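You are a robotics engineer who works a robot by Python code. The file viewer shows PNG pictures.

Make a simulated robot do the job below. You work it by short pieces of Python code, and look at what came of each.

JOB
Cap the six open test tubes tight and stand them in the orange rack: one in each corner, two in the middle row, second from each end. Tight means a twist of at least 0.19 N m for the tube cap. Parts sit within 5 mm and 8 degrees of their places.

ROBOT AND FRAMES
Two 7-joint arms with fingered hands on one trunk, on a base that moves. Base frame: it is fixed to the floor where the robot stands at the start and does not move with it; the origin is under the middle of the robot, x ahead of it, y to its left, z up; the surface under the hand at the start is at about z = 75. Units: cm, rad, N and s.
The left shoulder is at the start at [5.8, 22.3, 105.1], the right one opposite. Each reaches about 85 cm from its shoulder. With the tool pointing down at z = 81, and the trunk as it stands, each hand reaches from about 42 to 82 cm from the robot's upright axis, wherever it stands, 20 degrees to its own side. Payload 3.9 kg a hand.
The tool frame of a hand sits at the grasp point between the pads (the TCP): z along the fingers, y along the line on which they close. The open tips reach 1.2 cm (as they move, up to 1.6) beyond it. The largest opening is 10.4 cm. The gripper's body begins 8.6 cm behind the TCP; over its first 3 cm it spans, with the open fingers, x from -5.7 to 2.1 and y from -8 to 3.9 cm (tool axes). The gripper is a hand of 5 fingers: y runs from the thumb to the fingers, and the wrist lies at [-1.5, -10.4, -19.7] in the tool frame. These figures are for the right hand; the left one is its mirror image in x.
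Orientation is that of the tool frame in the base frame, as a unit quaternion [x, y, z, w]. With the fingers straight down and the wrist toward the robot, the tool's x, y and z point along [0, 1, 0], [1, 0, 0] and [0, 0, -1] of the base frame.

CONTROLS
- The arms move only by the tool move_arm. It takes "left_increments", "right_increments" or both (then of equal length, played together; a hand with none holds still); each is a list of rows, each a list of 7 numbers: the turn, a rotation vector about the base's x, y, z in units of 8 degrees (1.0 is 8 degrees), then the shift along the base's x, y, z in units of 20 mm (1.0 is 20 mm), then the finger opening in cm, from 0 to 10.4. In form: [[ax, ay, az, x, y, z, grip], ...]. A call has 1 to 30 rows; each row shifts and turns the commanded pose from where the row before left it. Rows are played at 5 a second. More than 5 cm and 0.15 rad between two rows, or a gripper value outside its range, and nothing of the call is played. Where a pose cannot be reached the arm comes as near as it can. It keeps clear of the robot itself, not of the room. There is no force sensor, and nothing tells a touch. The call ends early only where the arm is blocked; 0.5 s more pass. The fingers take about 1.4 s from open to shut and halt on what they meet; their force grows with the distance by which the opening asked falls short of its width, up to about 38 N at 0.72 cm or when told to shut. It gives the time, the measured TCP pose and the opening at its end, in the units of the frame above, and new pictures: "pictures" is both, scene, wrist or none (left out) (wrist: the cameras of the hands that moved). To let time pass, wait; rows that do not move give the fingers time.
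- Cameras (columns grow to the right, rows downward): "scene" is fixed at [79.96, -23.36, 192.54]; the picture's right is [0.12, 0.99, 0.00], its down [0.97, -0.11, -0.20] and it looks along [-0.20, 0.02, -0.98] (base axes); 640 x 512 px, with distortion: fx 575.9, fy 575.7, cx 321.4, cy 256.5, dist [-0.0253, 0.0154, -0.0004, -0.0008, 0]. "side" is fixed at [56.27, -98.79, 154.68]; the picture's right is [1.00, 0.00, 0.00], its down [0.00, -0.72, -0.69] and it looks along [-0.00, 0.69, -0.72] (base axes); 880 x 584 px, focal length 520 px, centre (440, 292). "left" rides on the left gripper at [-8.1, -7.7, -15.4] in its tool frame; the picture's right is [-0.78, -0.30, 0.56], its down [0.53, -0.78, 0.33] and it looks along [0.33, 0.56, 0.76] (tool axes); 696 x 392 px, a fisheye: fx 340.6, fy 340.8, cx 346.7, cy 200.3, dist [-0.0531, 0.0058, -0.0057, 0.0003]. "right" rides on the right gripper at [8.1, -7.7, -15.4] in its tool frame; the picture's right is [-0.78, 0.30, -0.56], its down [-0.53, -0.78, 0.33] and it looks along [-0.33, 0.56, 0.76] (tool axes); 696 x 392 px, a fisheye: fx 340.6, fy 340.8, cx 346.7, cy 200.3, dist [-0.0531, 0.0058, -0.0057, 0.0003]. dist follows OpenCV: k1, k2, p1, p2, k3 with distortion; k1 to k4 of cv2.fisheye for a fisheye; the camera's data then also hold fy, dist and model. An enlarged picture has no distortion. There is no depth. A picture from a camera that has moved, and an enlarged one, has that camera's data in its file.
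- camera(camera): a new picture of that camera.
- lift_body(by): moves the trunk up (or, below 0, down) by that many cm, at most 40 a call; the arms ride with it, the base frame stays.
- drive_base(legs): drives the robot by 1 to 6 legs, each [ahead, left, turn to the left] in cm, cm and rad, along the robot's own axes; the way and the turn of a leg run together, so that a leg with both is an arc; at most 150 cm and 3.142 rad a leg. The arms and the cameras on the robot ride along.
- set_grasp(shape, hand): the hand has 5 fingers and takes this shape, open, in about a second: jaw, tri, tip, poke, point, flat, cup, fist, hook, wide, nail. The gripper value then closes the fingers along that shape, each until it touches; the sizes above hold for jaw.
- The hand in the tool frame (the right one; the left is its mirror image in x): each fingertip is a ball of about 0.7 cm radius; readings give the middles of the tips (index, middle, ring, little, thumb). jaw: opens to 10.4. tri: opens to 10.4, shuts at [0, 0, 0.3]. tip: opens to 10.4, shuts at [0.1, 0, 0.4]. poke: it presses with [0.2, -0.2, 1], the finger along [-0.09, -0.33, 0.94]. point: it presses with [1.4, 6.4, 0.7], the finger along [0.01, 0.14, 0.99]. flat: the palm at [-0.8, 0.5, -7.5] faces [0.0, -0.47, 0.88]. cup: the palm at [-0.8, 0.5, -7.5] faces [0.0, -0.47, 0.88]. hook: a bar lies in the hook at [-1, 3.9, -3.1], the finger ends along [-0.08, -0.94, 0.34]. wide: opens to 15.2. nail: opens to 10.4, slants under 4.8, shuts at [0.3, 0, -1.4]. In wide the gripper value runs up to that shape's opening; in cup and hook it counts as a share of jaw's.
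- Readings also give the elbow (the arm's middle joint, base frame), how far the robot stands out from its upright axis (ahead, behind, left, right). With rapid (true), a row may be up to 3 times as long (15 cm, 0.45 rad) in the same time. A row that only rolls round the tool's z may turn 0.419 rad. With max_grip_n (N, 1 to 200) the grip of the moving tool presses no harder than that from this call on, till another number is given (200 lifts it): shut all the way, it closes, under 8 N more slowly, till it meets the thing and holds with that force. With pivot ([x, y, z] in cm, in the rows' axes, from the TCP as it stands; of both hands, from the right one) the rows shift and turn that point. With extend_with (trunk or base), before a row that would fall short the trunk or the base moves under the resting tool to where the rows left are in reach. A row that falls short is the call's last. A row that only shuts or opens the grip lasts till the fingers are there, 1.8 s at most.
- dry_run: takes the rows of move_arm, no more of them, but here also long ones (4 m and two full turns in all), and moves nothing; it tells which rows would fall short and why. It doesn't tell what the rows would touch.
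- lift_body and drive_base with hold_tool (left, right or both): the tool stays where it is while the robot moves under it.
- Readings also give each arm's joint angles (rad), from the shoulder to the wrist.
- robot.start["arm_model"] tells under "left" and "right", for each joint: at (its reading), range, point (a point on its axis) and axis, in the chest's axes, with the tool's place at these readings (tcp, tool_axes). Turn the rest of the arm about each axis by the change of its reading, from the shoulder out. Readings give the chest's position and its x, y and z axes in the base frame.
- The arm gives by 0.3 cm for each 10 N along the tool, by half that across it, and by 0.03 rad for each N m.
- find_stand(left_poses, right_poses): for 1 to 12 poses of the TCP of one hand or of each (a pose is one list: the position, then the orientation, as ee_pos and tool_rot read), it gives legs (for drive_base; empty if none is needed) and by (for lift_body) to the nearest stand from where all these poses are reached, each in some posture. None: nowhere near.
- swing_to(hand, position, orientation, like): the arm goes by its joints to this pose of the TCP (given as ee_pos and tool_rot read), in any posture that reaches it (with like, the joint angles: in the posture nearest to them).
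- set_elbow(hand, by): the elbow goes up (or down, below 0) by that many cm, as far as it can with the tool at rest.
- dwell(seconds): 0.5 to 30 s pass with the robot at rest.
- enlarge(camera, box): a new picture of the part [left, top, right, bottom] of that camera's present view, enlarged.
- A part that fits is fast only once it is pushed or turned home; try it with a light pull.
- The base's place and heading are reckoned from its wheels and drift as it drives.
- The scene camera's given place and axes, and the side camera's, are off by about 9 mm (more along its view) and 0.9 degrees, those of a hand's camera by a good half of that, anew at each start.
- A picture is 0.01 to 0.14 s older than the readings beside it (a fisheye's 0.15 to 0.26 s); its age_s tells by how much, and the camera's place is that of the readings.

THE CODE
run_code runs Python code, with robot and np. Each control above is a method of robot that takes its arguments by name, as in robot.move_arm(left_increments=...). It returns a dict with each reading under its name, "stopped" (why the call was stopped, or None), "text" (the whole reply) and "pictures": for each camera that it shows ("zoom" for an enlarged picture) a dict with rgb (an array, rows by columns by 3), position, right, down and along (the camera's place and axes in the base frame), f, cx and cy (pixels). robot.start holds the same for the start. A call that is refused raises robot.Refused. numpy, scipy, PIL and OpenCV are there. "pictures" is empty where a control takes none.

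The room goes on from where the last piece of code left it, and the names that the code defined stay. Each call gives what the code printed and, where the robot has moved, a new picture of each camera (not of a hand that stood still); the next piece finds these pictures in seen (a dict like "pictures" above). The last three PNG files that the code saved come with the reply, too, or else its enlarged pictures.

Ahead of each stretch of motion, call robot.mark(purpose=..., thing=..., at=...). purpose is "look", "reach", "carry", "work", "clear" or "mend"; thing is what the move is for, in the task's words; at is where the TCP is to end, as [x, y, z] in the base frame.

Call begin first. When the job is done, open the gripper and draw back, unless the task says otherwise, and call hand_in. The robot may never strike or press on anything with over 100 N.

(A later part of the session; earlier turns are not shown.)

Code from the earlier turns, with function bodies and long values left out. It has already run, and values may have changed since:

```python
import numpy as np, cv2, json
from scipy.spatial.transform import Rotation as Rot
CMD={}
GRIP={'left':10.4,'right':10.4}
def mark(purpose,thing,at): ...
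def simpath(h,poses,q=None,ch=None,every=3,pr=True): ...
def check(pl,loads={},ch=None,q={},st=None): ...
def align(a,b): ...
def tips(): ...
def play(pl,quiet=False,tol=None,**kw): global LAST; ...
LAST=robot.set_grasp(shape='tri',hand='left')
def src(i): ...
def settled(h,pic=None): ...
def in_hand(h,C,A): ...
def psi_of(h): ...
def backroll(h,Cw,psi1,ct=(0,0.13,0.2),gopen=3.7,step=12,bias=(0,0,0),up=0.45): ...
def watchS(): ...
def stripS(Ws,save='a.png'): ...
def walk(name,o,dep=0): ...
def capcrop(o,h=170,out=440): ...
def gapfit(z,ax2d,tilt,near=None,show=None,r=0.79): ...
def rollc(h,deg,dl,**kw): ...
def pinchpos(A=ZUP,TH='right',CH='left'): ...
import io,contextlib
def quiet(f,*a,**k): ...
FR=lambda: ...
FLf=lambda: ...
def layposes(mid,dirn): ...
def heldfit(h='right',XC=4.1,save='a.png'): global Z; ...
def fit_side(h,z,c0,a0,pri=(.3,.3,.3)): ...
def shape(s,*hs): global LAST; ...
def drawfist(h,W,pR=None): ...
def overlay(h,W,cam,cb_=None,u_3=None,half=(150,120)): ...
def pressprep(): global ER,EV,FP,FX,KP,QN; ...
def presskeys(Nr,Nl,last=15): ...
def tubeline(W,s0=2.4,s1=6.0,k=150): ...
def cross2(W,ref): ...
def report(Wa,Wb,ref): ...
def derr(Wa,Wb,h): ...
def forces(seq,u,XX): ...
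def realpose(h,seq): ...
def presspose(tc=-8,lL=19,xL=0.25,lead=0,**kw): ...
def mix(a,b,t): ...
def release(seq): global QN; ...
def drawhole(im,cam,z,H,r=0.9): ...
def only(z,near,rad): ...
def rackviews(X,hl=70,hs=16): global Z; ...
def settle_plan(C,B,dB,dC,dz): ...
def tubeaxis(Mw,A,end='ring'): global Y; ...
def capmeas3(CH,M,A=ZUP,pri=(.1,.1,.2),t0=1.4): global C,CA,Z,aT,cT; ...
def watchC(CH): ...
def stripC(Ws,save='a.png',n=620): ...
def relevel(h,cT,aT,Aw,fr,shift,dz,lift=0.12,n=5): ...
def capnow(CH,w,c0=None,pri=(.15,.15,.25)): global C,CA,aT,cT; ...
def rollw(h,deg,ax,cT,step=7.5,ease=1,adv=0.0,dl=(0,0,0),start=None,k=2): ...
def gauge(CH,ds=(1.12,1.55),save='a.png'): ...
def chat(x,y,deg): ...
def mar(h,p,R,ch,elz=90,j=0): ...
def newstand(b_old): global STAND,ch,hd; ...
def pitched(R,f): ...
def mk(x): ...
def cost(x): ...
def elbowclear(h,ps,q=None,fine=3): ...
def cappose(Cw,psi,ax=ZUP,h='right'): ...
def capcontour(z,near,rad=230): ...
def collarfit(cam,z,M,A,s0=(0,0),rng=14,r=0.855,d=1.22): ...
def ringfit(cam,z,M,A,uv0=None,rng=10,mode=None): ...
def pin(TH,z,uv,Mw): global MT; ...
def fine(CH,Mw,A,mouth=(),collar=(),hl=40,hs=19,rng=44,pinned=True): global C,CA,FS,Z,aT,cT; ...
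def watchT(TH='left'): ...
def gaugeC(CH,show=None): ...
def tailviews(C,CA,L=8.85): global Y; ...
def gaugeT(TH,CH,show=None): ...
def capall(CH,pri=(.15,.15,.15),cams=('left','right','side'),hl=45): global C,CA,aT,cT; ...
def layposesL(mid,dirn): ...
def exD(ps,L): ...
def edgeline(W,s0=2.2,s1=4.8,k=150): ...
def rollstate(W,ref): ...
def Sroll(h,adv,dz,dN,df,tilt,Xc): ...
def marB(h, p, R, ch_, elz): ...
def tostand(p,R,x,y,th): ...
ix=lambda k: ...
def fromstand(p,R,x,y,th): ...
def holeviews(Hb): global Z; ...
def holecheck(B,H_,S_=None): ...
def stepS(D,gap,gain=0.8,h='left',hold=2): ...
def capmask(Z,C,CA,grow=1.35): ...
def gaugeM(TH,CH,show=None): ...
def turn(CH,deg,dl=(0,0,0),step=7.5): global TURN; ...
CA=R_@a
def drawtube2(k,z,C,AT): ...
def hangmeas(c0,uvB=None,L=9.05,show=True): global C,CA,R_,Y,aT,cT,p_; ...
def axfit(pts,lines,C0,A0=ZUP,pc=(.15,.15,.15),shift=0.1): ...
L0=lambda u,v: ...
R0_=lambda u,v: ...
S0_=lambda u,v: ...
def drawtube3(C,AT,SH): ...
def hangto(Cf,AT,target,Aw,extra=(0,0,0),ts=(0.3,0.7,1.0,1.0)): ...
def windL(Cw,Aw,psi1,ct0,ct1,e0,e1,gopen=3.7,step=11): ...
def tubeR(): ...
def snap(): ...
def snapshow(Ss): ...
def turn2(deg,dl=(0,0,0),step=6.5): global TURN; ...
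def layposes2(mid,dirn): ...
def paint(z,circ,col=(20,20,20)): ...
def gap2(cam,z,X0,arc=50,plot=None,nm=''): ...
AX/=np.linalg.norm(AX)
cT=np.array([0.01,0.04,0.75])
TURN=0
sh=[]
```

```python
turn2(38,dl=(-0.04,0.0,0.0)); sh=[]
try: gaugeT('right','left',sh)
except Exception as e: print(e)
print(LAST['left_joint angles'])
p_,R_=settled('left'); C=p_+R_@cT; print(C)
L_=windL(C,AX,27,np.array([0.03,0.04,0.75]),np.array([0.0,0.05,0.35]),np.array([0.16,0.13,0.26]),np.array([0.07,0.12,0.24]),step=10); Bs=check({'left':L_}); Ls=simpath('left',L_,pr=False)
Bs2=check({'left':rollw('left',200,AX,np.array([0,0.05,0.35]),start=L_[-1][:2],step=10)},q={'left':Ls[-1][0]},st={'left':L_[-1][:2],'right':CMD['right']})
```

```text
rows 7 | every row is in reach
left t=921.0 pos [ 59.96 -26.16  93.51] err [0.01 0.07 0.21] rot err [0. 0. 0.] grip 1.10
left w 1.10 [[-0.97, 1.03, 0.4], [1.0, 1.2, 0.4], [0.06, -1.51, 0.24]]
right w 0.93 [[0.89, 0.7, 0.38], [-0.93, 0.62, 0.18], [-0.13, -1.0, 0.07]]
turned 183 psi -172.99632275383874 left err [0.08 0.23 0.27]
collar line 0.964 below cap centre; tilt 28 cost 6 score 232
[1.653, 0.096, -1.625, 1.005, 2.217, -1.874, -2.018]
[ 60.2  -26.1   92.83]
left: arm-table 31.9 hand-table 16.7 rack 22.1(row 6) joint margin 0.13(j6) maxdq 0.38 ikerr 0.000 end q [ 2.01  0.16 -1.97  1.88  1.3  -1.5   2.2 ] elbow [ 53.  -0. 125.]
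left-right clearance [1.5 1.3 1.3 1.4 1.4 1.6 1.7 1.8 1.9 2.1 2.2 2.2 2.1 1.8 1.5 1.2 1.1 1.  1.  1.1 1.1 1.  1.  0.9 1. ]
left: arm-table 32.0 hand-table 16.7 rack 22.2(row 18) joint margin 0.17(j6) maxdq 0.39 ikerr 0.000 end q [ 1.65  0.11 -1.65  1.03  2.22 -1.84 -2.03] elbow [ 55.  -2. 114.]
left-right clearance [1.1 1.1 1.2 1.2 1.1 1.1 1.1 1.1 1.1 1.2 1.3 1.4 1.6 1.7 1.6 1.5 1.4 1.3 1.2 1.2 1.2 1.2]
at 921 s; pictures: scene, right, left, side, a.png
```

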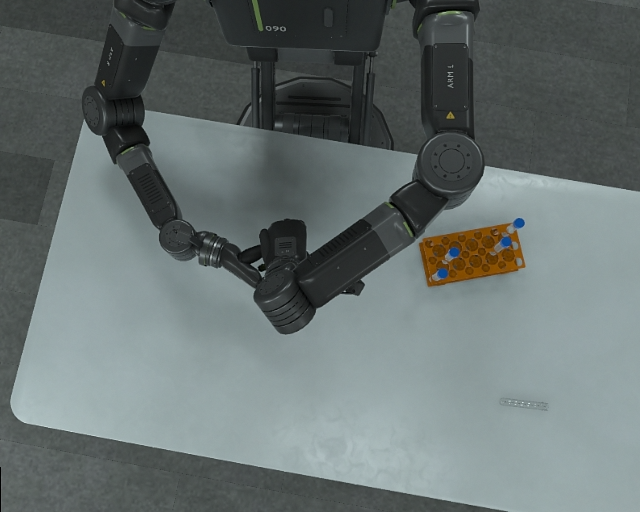

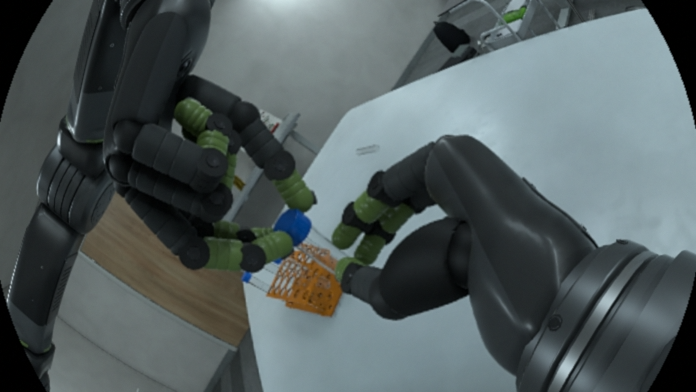

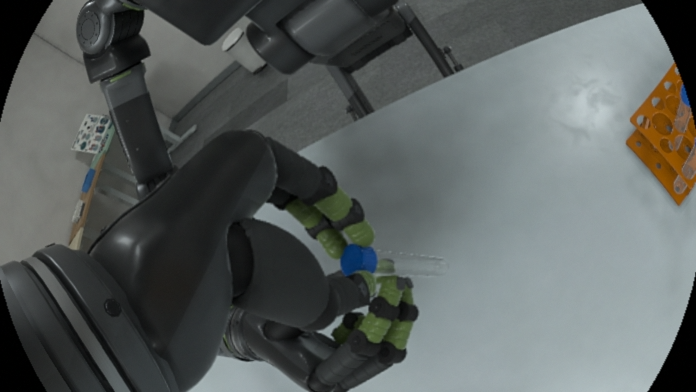

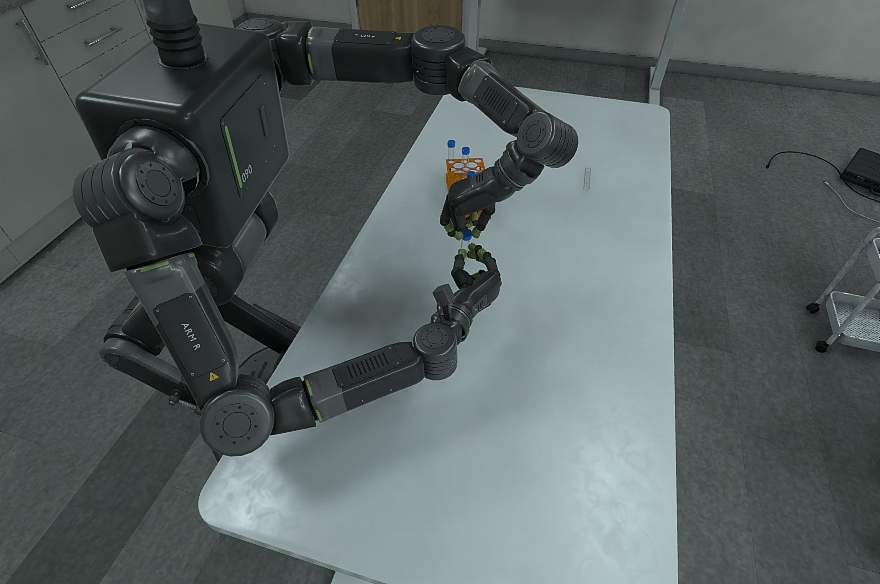

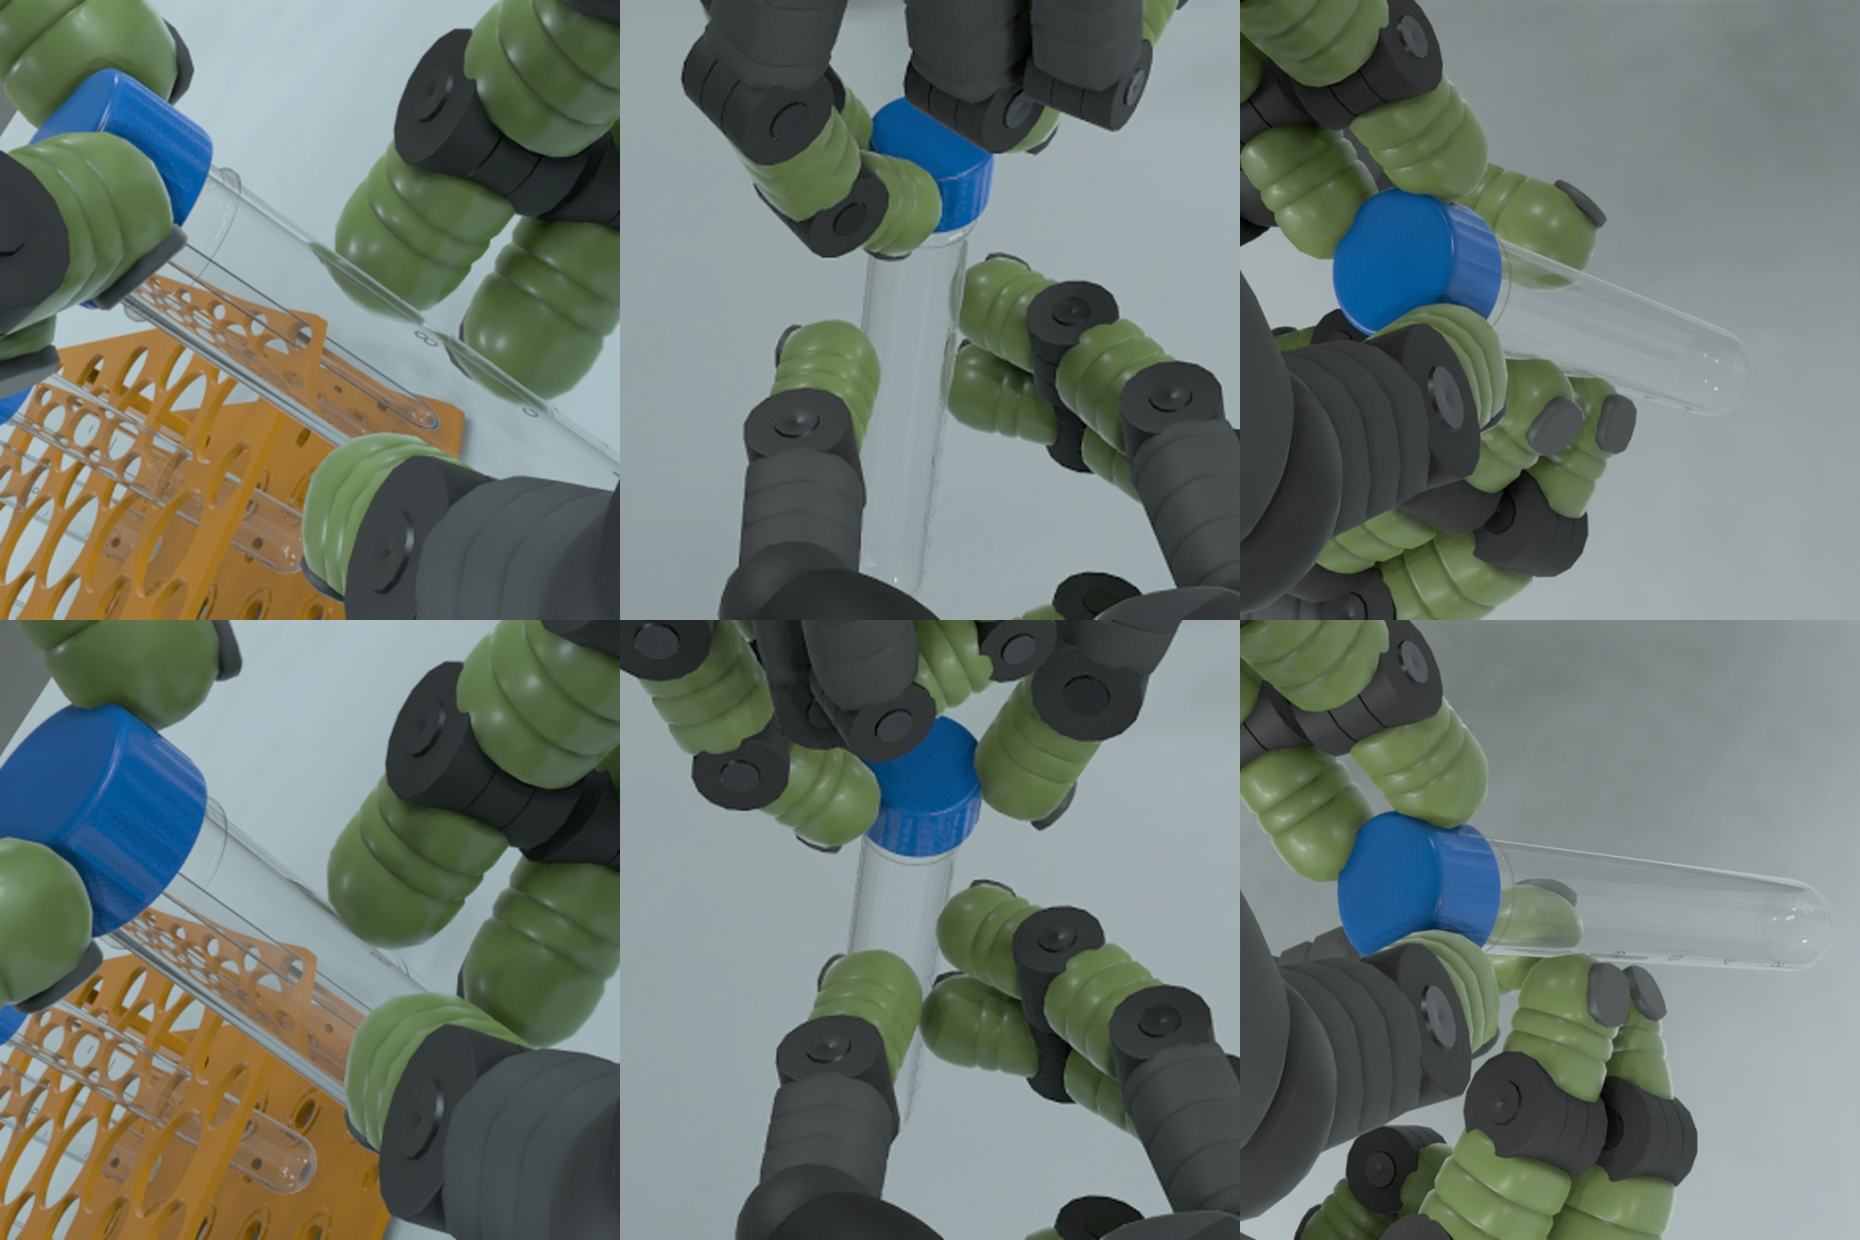

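```python
import inspect
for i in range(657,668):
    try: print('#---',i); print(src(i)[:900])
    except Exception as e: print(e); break
tips(); print(GRIP,psi_of('left'),TURN)
hangmeas(np.array([0.01,0.04,0.75]))
```

```text
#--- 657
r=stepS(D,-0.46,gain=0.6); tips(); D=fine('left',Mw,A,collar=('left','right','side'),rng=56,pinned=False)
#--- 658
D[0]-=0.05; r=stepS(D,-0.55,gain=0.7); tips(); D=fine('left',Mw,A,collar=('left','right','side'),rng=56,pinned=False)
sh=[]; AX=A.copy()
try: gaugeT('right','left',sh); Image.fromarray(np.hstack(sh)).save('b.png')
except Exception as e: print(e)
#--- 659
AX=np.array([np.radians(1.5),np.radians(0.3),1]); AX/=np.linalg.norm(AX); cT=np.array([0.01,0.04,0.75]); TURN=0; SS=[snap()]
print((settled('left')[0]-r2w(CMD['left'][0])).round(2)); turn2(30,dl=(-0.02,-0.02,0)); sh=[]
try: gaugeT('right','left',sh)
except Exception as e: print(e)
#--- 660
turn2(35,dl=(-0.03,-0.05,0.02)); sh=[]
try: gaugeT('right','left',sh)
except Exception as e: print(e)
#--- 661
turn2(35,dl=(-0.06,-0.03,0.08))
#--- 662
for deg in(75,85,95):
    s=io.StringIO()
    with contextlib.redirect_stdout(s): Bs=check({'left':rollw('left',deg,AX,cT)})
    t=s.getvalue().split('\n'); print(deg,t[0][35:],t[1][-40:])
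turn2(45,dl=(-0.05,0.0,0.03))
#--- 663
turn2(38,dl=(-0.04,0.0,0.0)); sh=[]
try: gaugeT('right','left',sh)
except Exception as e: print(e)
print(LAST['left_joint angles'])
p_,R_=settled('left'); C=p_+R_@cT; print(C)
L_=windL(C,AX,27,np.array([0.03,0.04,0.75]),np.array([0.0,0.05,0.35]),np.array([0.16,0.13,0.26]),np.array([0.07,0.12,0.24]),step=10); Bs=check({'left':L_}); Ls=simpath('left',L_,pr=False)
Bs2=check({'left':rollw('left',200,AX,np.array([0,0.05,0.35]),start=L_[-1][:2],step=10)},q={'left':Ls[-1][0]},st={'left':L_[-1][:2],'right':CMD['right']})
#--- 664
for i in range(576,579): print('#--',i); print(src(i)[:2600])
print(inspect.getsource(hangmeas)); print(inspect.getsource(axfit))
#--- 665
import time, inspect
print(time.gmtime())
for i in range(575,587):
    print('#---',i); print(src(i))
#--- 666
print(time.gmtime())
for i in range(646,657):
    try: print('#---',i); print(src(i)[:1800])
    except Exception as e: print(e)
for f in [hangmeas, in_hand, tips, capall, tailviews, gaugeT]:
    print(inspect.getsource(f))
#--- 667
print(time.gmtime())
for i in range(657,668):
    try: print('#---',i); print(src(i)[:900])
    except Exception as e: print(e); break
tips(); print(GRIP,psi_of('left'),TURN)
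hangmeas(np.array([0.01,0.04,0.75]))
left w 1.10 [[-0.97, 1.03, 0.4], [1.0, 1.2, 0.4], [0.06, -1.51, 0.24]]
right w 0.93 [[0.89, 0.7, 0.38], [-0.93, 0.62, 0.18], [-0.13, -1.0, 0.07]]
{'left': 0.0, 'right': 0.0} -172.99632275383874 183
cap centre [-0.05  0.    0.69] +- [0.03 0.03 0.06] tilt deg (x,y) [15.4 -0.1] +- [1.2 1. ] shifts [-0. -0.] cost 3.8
at 921 s; pictures: b.png, a.png
```

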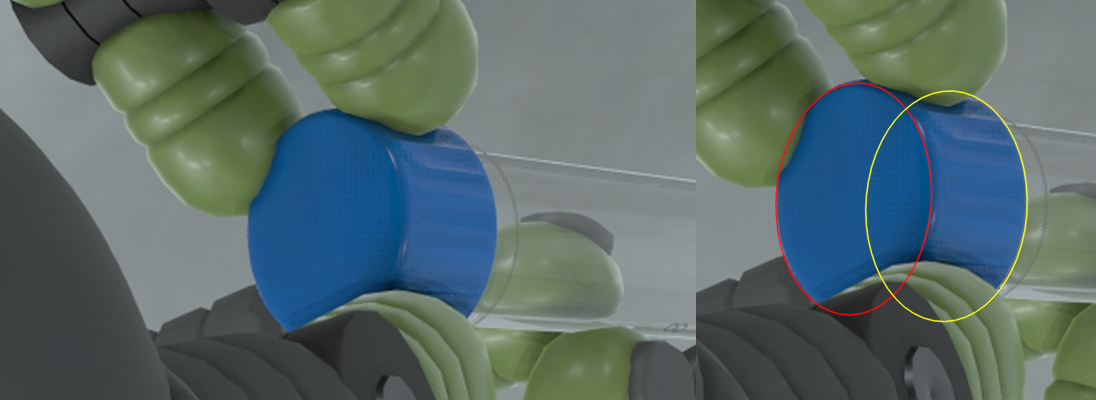

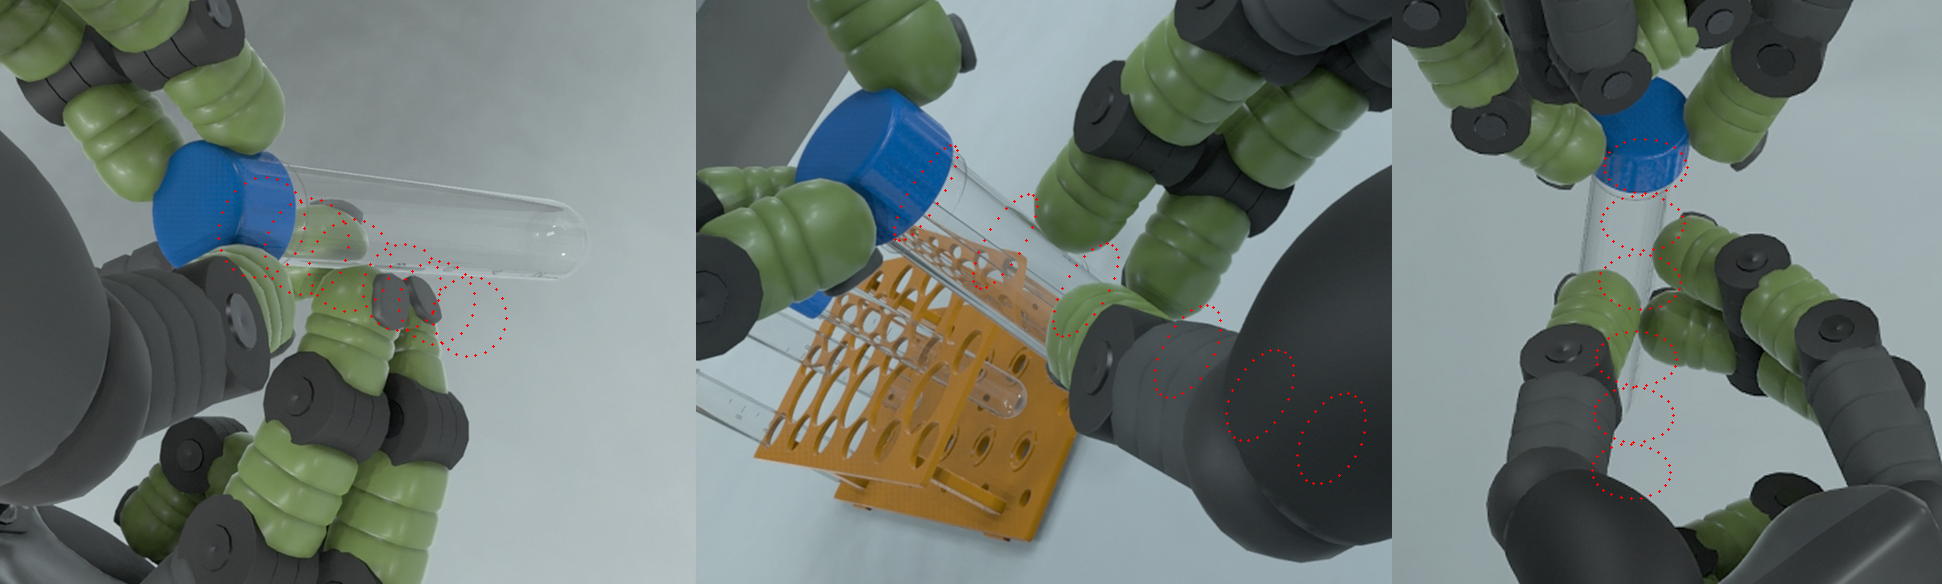

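```python
Cf,AT,SH=axfit([('left',L0(553,240),9.0)],[('side',S0_(1628.5,200)),('side',S0_(1623,268)),('right',R0_(1045,300)),('right',R0_(935,212)),('left',L0(305,217))],C)
x_,a_=in_hand('right',Cf,AT); drawtube3(Cf,AT,SH); print(R_.T@AT, CA)
pr_,Rr_=settled('right')
for nm,t in zip(('idx','mid','thumb'),np.array(LAST['right_fingertips'])[[0,1,4]]):
    X=pr_+Rr_@t; d=X-Cf; d-=(d@AT)*AT; print(nm,np.linalg.norm(d).round(2),(Rr_.T@d).round(2))
```

```text
cap [ 60.2  -26.08  92.85] axis [  2.  -14.8] shifts [ 0.   0.  -0.7  0.9 -3.8 -0.5] resid [-0.3 -0.3 -0.2  0.   0.1 -0.1  0.2 -0.8 -0.1 -0.1 -0.2  1.1 -0.7  0.9 -0.8  0.1]
tube in right [ 0.   -0.02  1.81] axis [ 0.97 -0.03 -0.26] cap at x=3.95
[ 0.25  0.   -0.97] [ 0.04 -0.27  0.96]
idx 1.38 [-0.28  0.75 -1.12]
mid 1.92 [-0.45  0.63 -1.76]
thumb 1.97 [-0.46 -0.97 -1.65]
at 921 s; pictures: a.png
```

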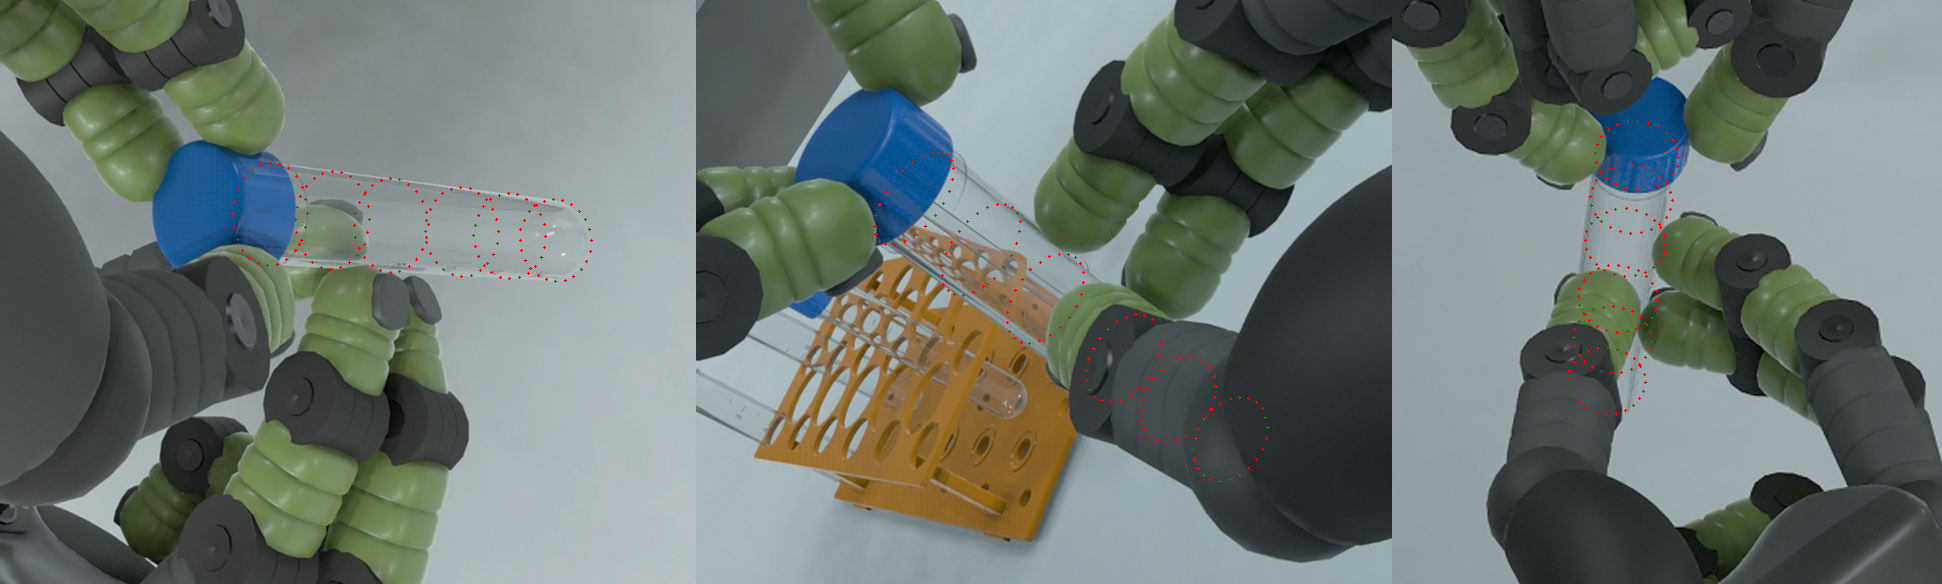

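```python
L_=hangto(Cf,AT,(3.75,0.0,0.3),Rr_[:,0]); Bs=check({'left':L_})
pr0,Rr0=CMD['right']; pr_,Rr_=settled('right')
def rto(Cf,AT,target=(3.75,0,0.3),w=3.0,ts=(0,0,0.25,0.6,0.9,1.0,1.0)):
    pr0,Rr0=CMD['right']; pr_,Rr_=settled('right'); Q=align(Rr_[:,0],AT); p1=Cf-Q@Rr_@np.array(target,float); rv=Rot.from_matrix(Q).as_rotvec(); print('shift',p1-pr_,'turn',np.degrees(rv))
    return [(pr0,Rr0,GRIP['right'])]+[(pr0+(p1-pr_)*t,Rot.from_rotvec(rv*t).as_matrix()@Rr0,w) for t in ts]
R2=rto(Cf,AT); Bs=check({'right':R2}); print(LAST['right_joint angles'],LAST['left_joint angles'], LAST['right_elbow'] if 'right_elbow' in LAST else None)
```

```text
shift [ 0.23 -0.42 -0.2 ] turn [-14.81  -1.89   0.02]
left: arm-table 30.8 hand-table 16.7 rack 21.0(row 3) joint margin 0.13(j6) maxdq 0.08 ikerr 0.000 end q [ 1.6   0.25 -1.55  1.18  2.21 -1.7  -2.13] elbow [ 55.   3. 113.]
left-right clearance [1.5 1.5 1.4 1.3 1.3]
shift [-0.35  1.39  0.26] turn [14.81  1.89 -0.02]
right: arm-table 3.0 hand-table 1.9 rack 23.7(row 6) joint margin 0.49(j5) maxdq 0.06 ikerr 0.000 end q [ 0.41  0.36 -0.59  1.44  2.37 -0.84 -0.1 ] elbow [ 25. -55.  85.]
left-right clearance [1.5 1.7 1.7 1.7 1.6 1.6 1.7 1.7]
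[0.51, 0.515, -0.698, 1.562, 2.203, -0.724, 0.044] [1.653, 0.096, -1.625, 1.005, 2.217, -1.874, -2.018] [26.31, -59.2, 87.78]
at 921 s; pictures: none, as the robot has not moved
```

```python
mark('mend','test tube',pr0); play({'right':[(pr0,Rr0,0.0),(pr0,Rr0,3.0)]}); tips(); hangmeas(np.array([-0.05,0.0,0.69]))
```

```text
right t=922.1 pos [ 60.36 -26.59  88.92] err [-0.06  0.1  -0.08] rot err [ 0. -0.  0.] grip 3.00
left w 1.08 [[-0.97, 1.03, 0.4], [1.0, 1.2, 0.4], [0.1, -1.62, 0.29]]
right w 3.00 [[0.91, 2.28, 0.36], [-0.88, 2.23, 0.33], [0.0, -2.28, 0.27]]
cap centre [-0.01 -0.03  0.64] +- [0.03 0.03 0.07] tilt deg (x,y) [ 3.3 -7. ] +- [7.  3.5] shifts [-0.  0.] cost 1.6
at 922 s; pictures: scene, right, side, b.png, a.png
```

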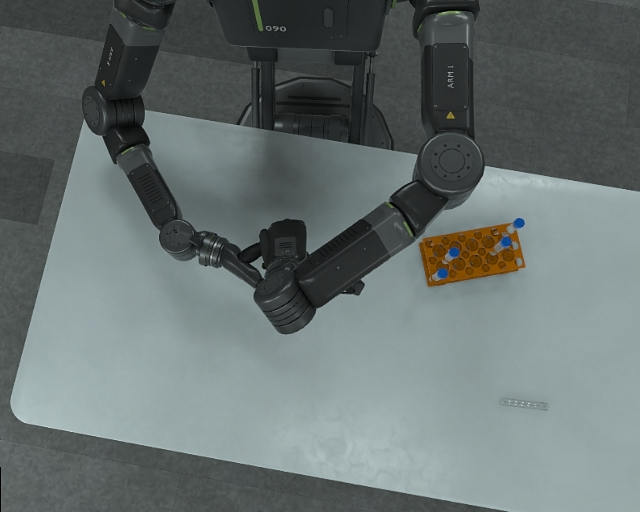

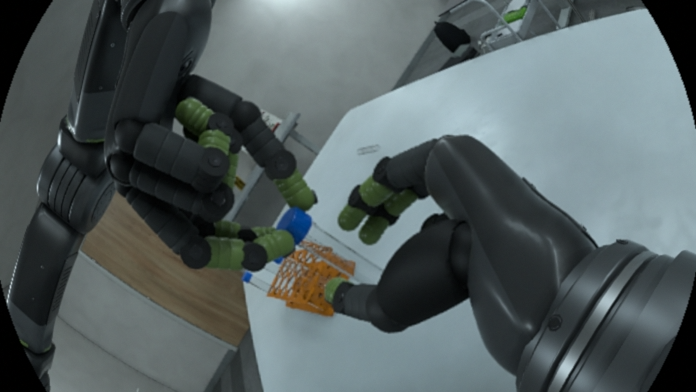

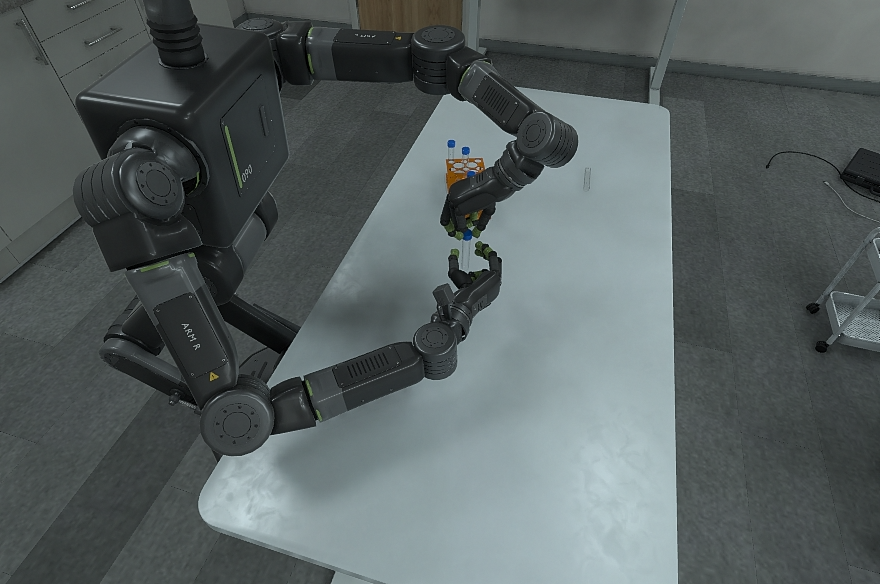

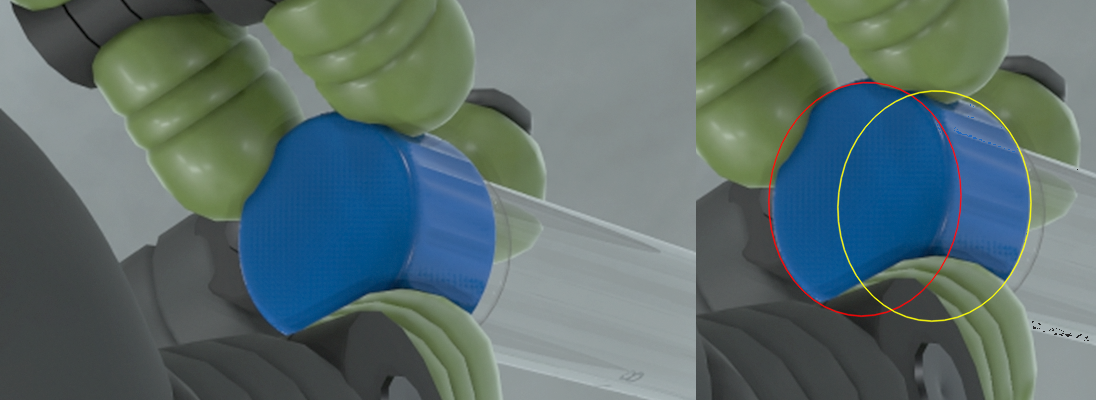

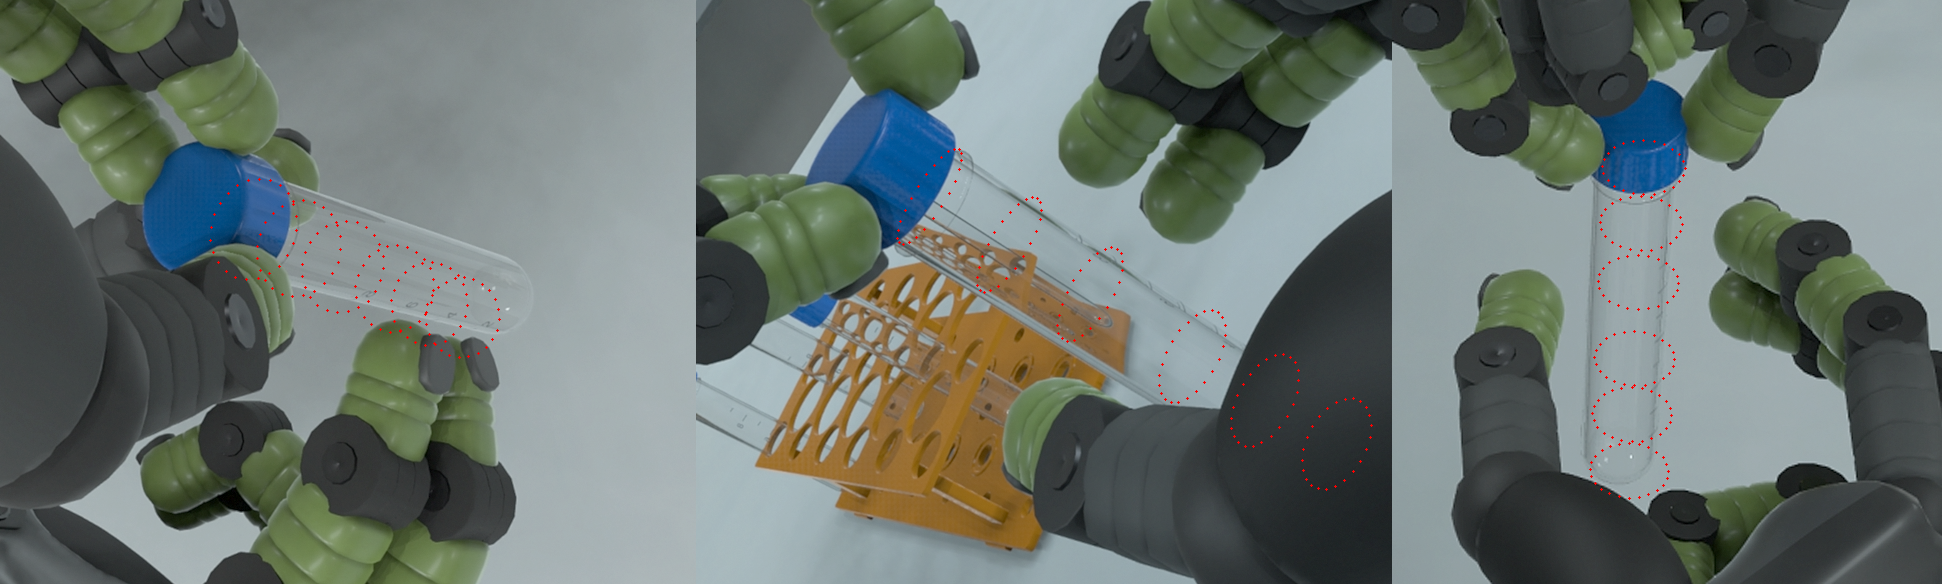

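```python
Cf,AT,SH=axfit([('left',L0(495,295),9.0),('side',S0_(1617,452),9.0)],[('side',S0_(1631,200)),('side',S0_(1625,330)),('right',R0_(1072.5,294)),('right',R0_(935,212)),('left',L0(296,232))],C)
x_,a_=in_hand('right',Cf,AT); drawtube3(Cf,AT,SH); print(R_.T@AT)
L_=hangto(Cf,AT,(3.75,0.0,0.25),settled('right')[1][:,0]); Bs=check({'left':L_})
```

```text
cap [ 60.19 -26.06  92.72] axis [-0.1 -4.7] shifts [ 0.   0.   0.3 -0.4 -4.8  3.7] resid [-0.7  0.2 -1.3  0.1  0.   0.1 -0.1 -1.   0.7 -0.4  0.1  0.7 -0.3 -0.  -0.3 -1.   1.   0.1]
tube in right [ 0.   -0.03  1.03] axis [ 1.   -0.02 -0.08] cap at x=3.80
[ 0.07  0.04 -1.  ]
shift [ 0.22 -0.45 -0.05] turn [-4.51  0.2   0.01]
left: arm-table 31.6 hand-table 17.1 rack 22.3(row 3) joint margin 0.14(j6) maxdq 0.02 ikerr 0.000 end q [ 1.64  0.12 -1.6   1.02  2.22 -1.83 -2.07] elbow [ 55.  -2. 113.]
left-right clearance [1.7 1.7 1.7 1.7 1.7]
at 922 s; pictures: a.png
```

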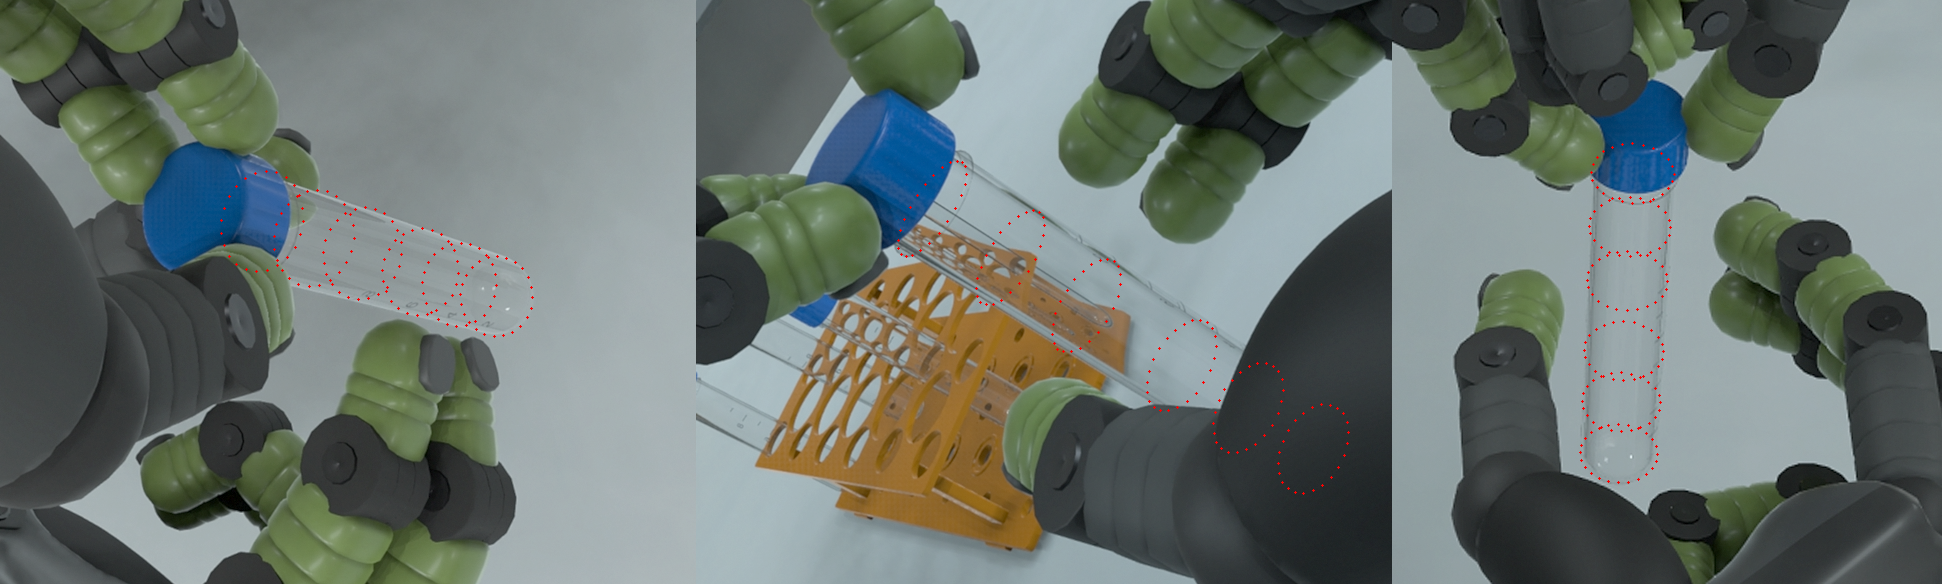

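```python
mark('mend','test tube',L_[-1][0]); play({'left':L_}); tips(); hangmeas(np.array([-0.01,0.0,0.68]))
```

```text
left t=923.0 pos [ 60.39 -26.52  93.49] err [0.22 0.1  0.24] rot err [-0.  0.  0.] grip 1.08
left w 1.08 [[-0.97, 1.03, 0.4], [1.0, 1.2, 0.4], [0.1, -1.62, 0.29]]
right w 3.02 [[0.91, 2.28, 0.36], [-0.88, 2.23, 0.33], [0.0, -2.28, 0.27]]
cap centre [-0.01 -0.03  0.66] +- [0.04 0.03 0.08] tilt deg (x,y) [ 4.3 -1.1] +- [1.5 2.9] shifts [0. 0.] cost 0.7
at 923 s; pictures: scene, left, side, b.png, a.png
```

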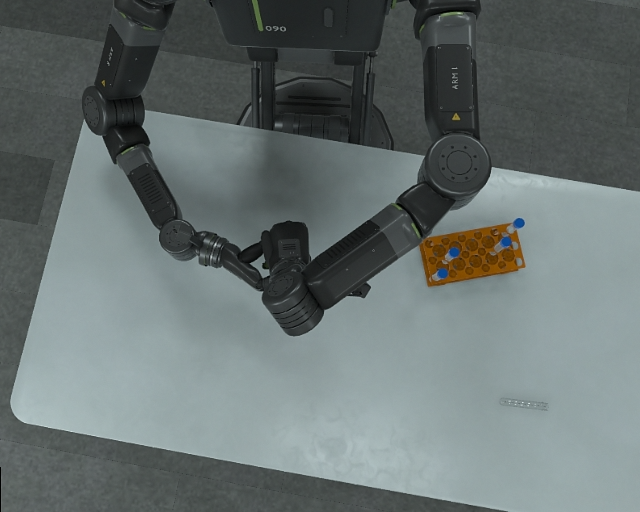

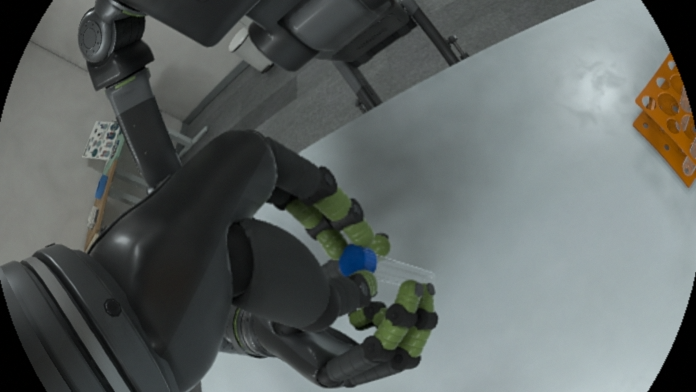

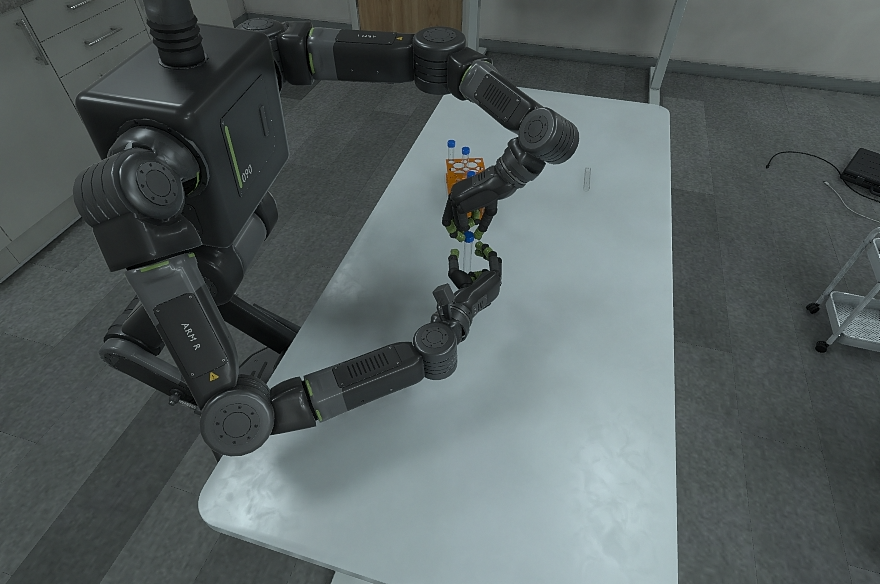

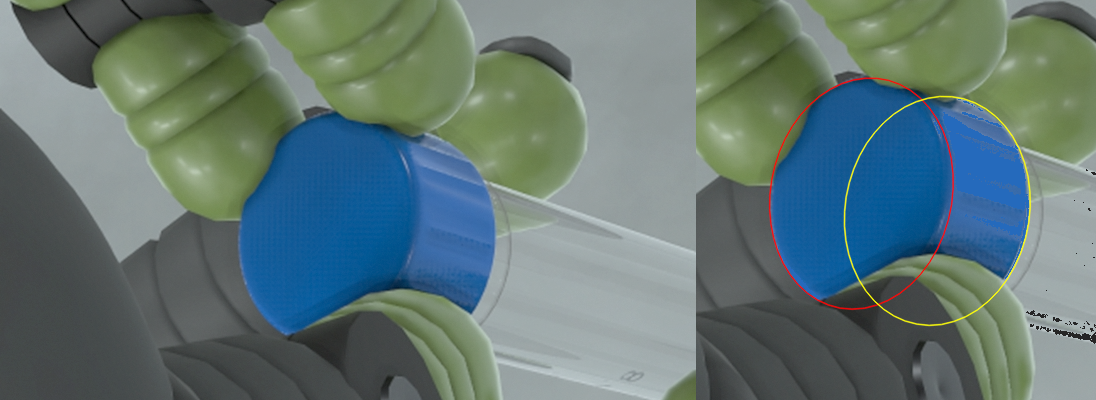

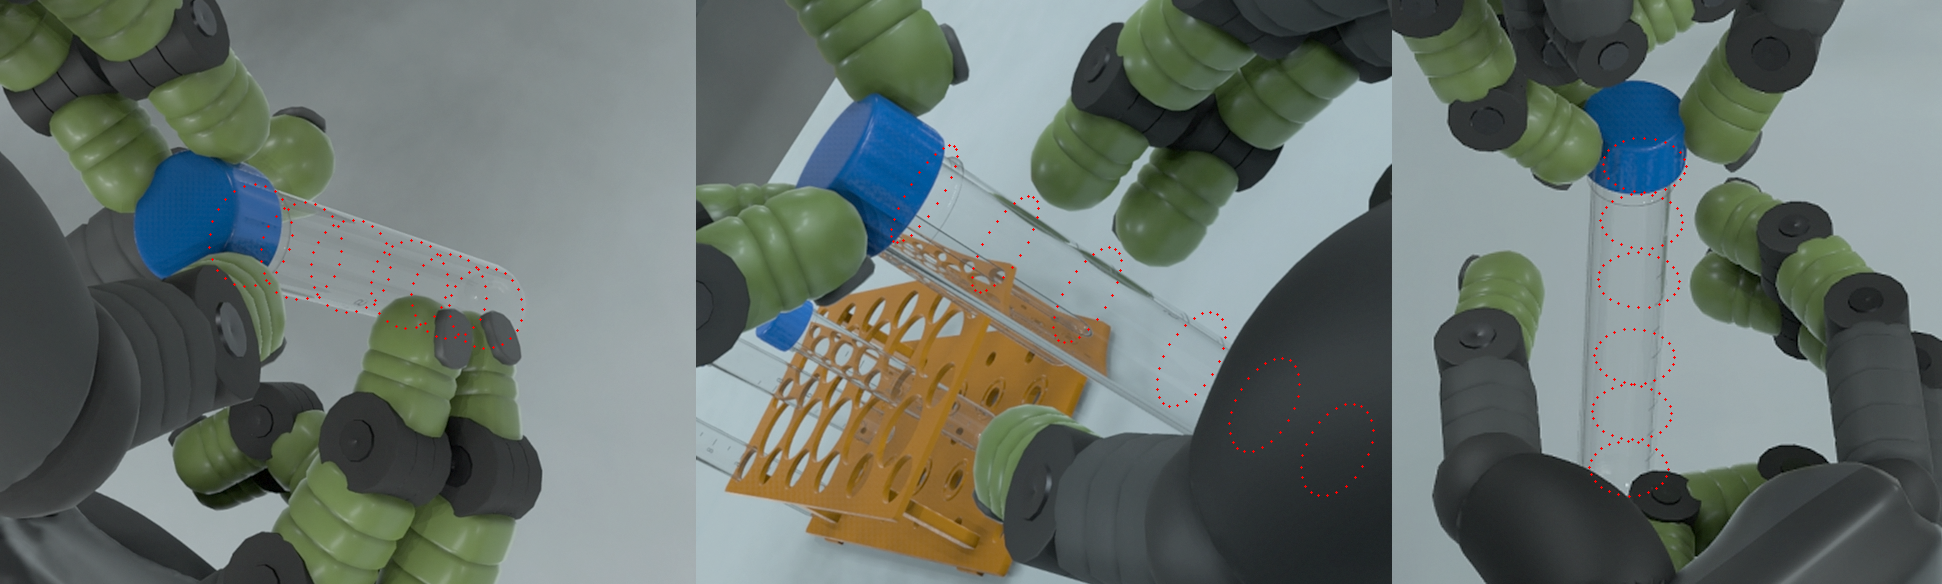

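```python
Cf,AT,SH=axfit([('left',L0(485,303),9.0)],[('side',S0_(1629,200)),('side',S0_(1622,330)),('side',S0_(1617,450)),('right',R0_(1074.5,304.7)),('right',R0_(928,212)),('left',L0(286,241))],C)
x_,a_=in_hand('right',Cf,AT); drawtube3(Cf,AT,SH); print(R_.T@AT)
```

```text
cap [ 60.51 -26.65  92.83] axis [-0.1 -0.4] shifts [ 0.   0.1 -2.7  4.4 -6.1 -0.3] resid [-0.9 -0.3 -0.7  0.   0.2 -0.5  0.9 -1.2 -0.1 -0.2 -0.5  0.   0.4  0.   0.7 -0.3  0.2]
tube in right [0.   0.08 0.11] axis [ 1. -0. -0.] cap at x=3.92
[ 0.08  0.04 -1.  ]
at 923 s; pictures: a.png
```

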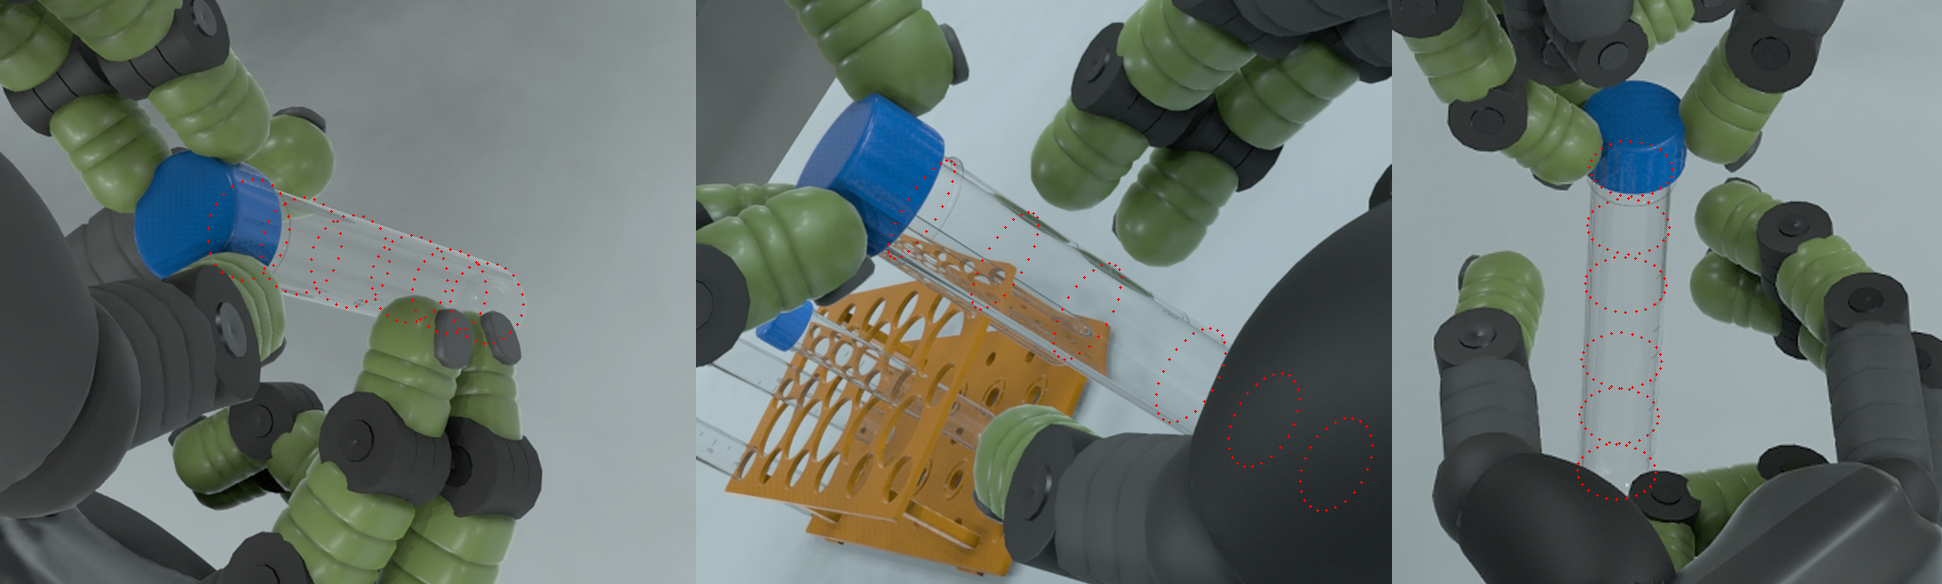

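```python
p,R=CMD['right']; q=p+R@np.array([0,0.08,-0.13]); mark('mend','test tube',q); play({'right':[(p,R,GRIP['right']),(q,R,2.2),(q,R,0.0)]},max_grip_n=7); tips()
hangmeas(np.array([-0.01,0.0,0.68]))
```

```text
right t=924.7 pos [ 60.37 -26.58  88.88] err [-0.15  0.22 -0.12] rot err [ 0. -0.  0.] grip 1.17
left w 1.09 [[-0.97, 1.03, 0.4], [1.0, 1.2, 0.4], [0.1, -1.62, 0.29]]
right w 1.17 [[0.88, 1.11, 0.42], [-0.96, 1.08, 0.36], [-0.03, -1.33, 0.12]]
cap centre [-0.01 -0.01  0.67] +- [0.05 0.05 0.09] tilt deg (x,y) [ 1.  -7.6] +- [4.6 3.5] shifts [0. 0.] cost 0.7
at 925 s; pictures: scene, right, side, b.png, a.png
```

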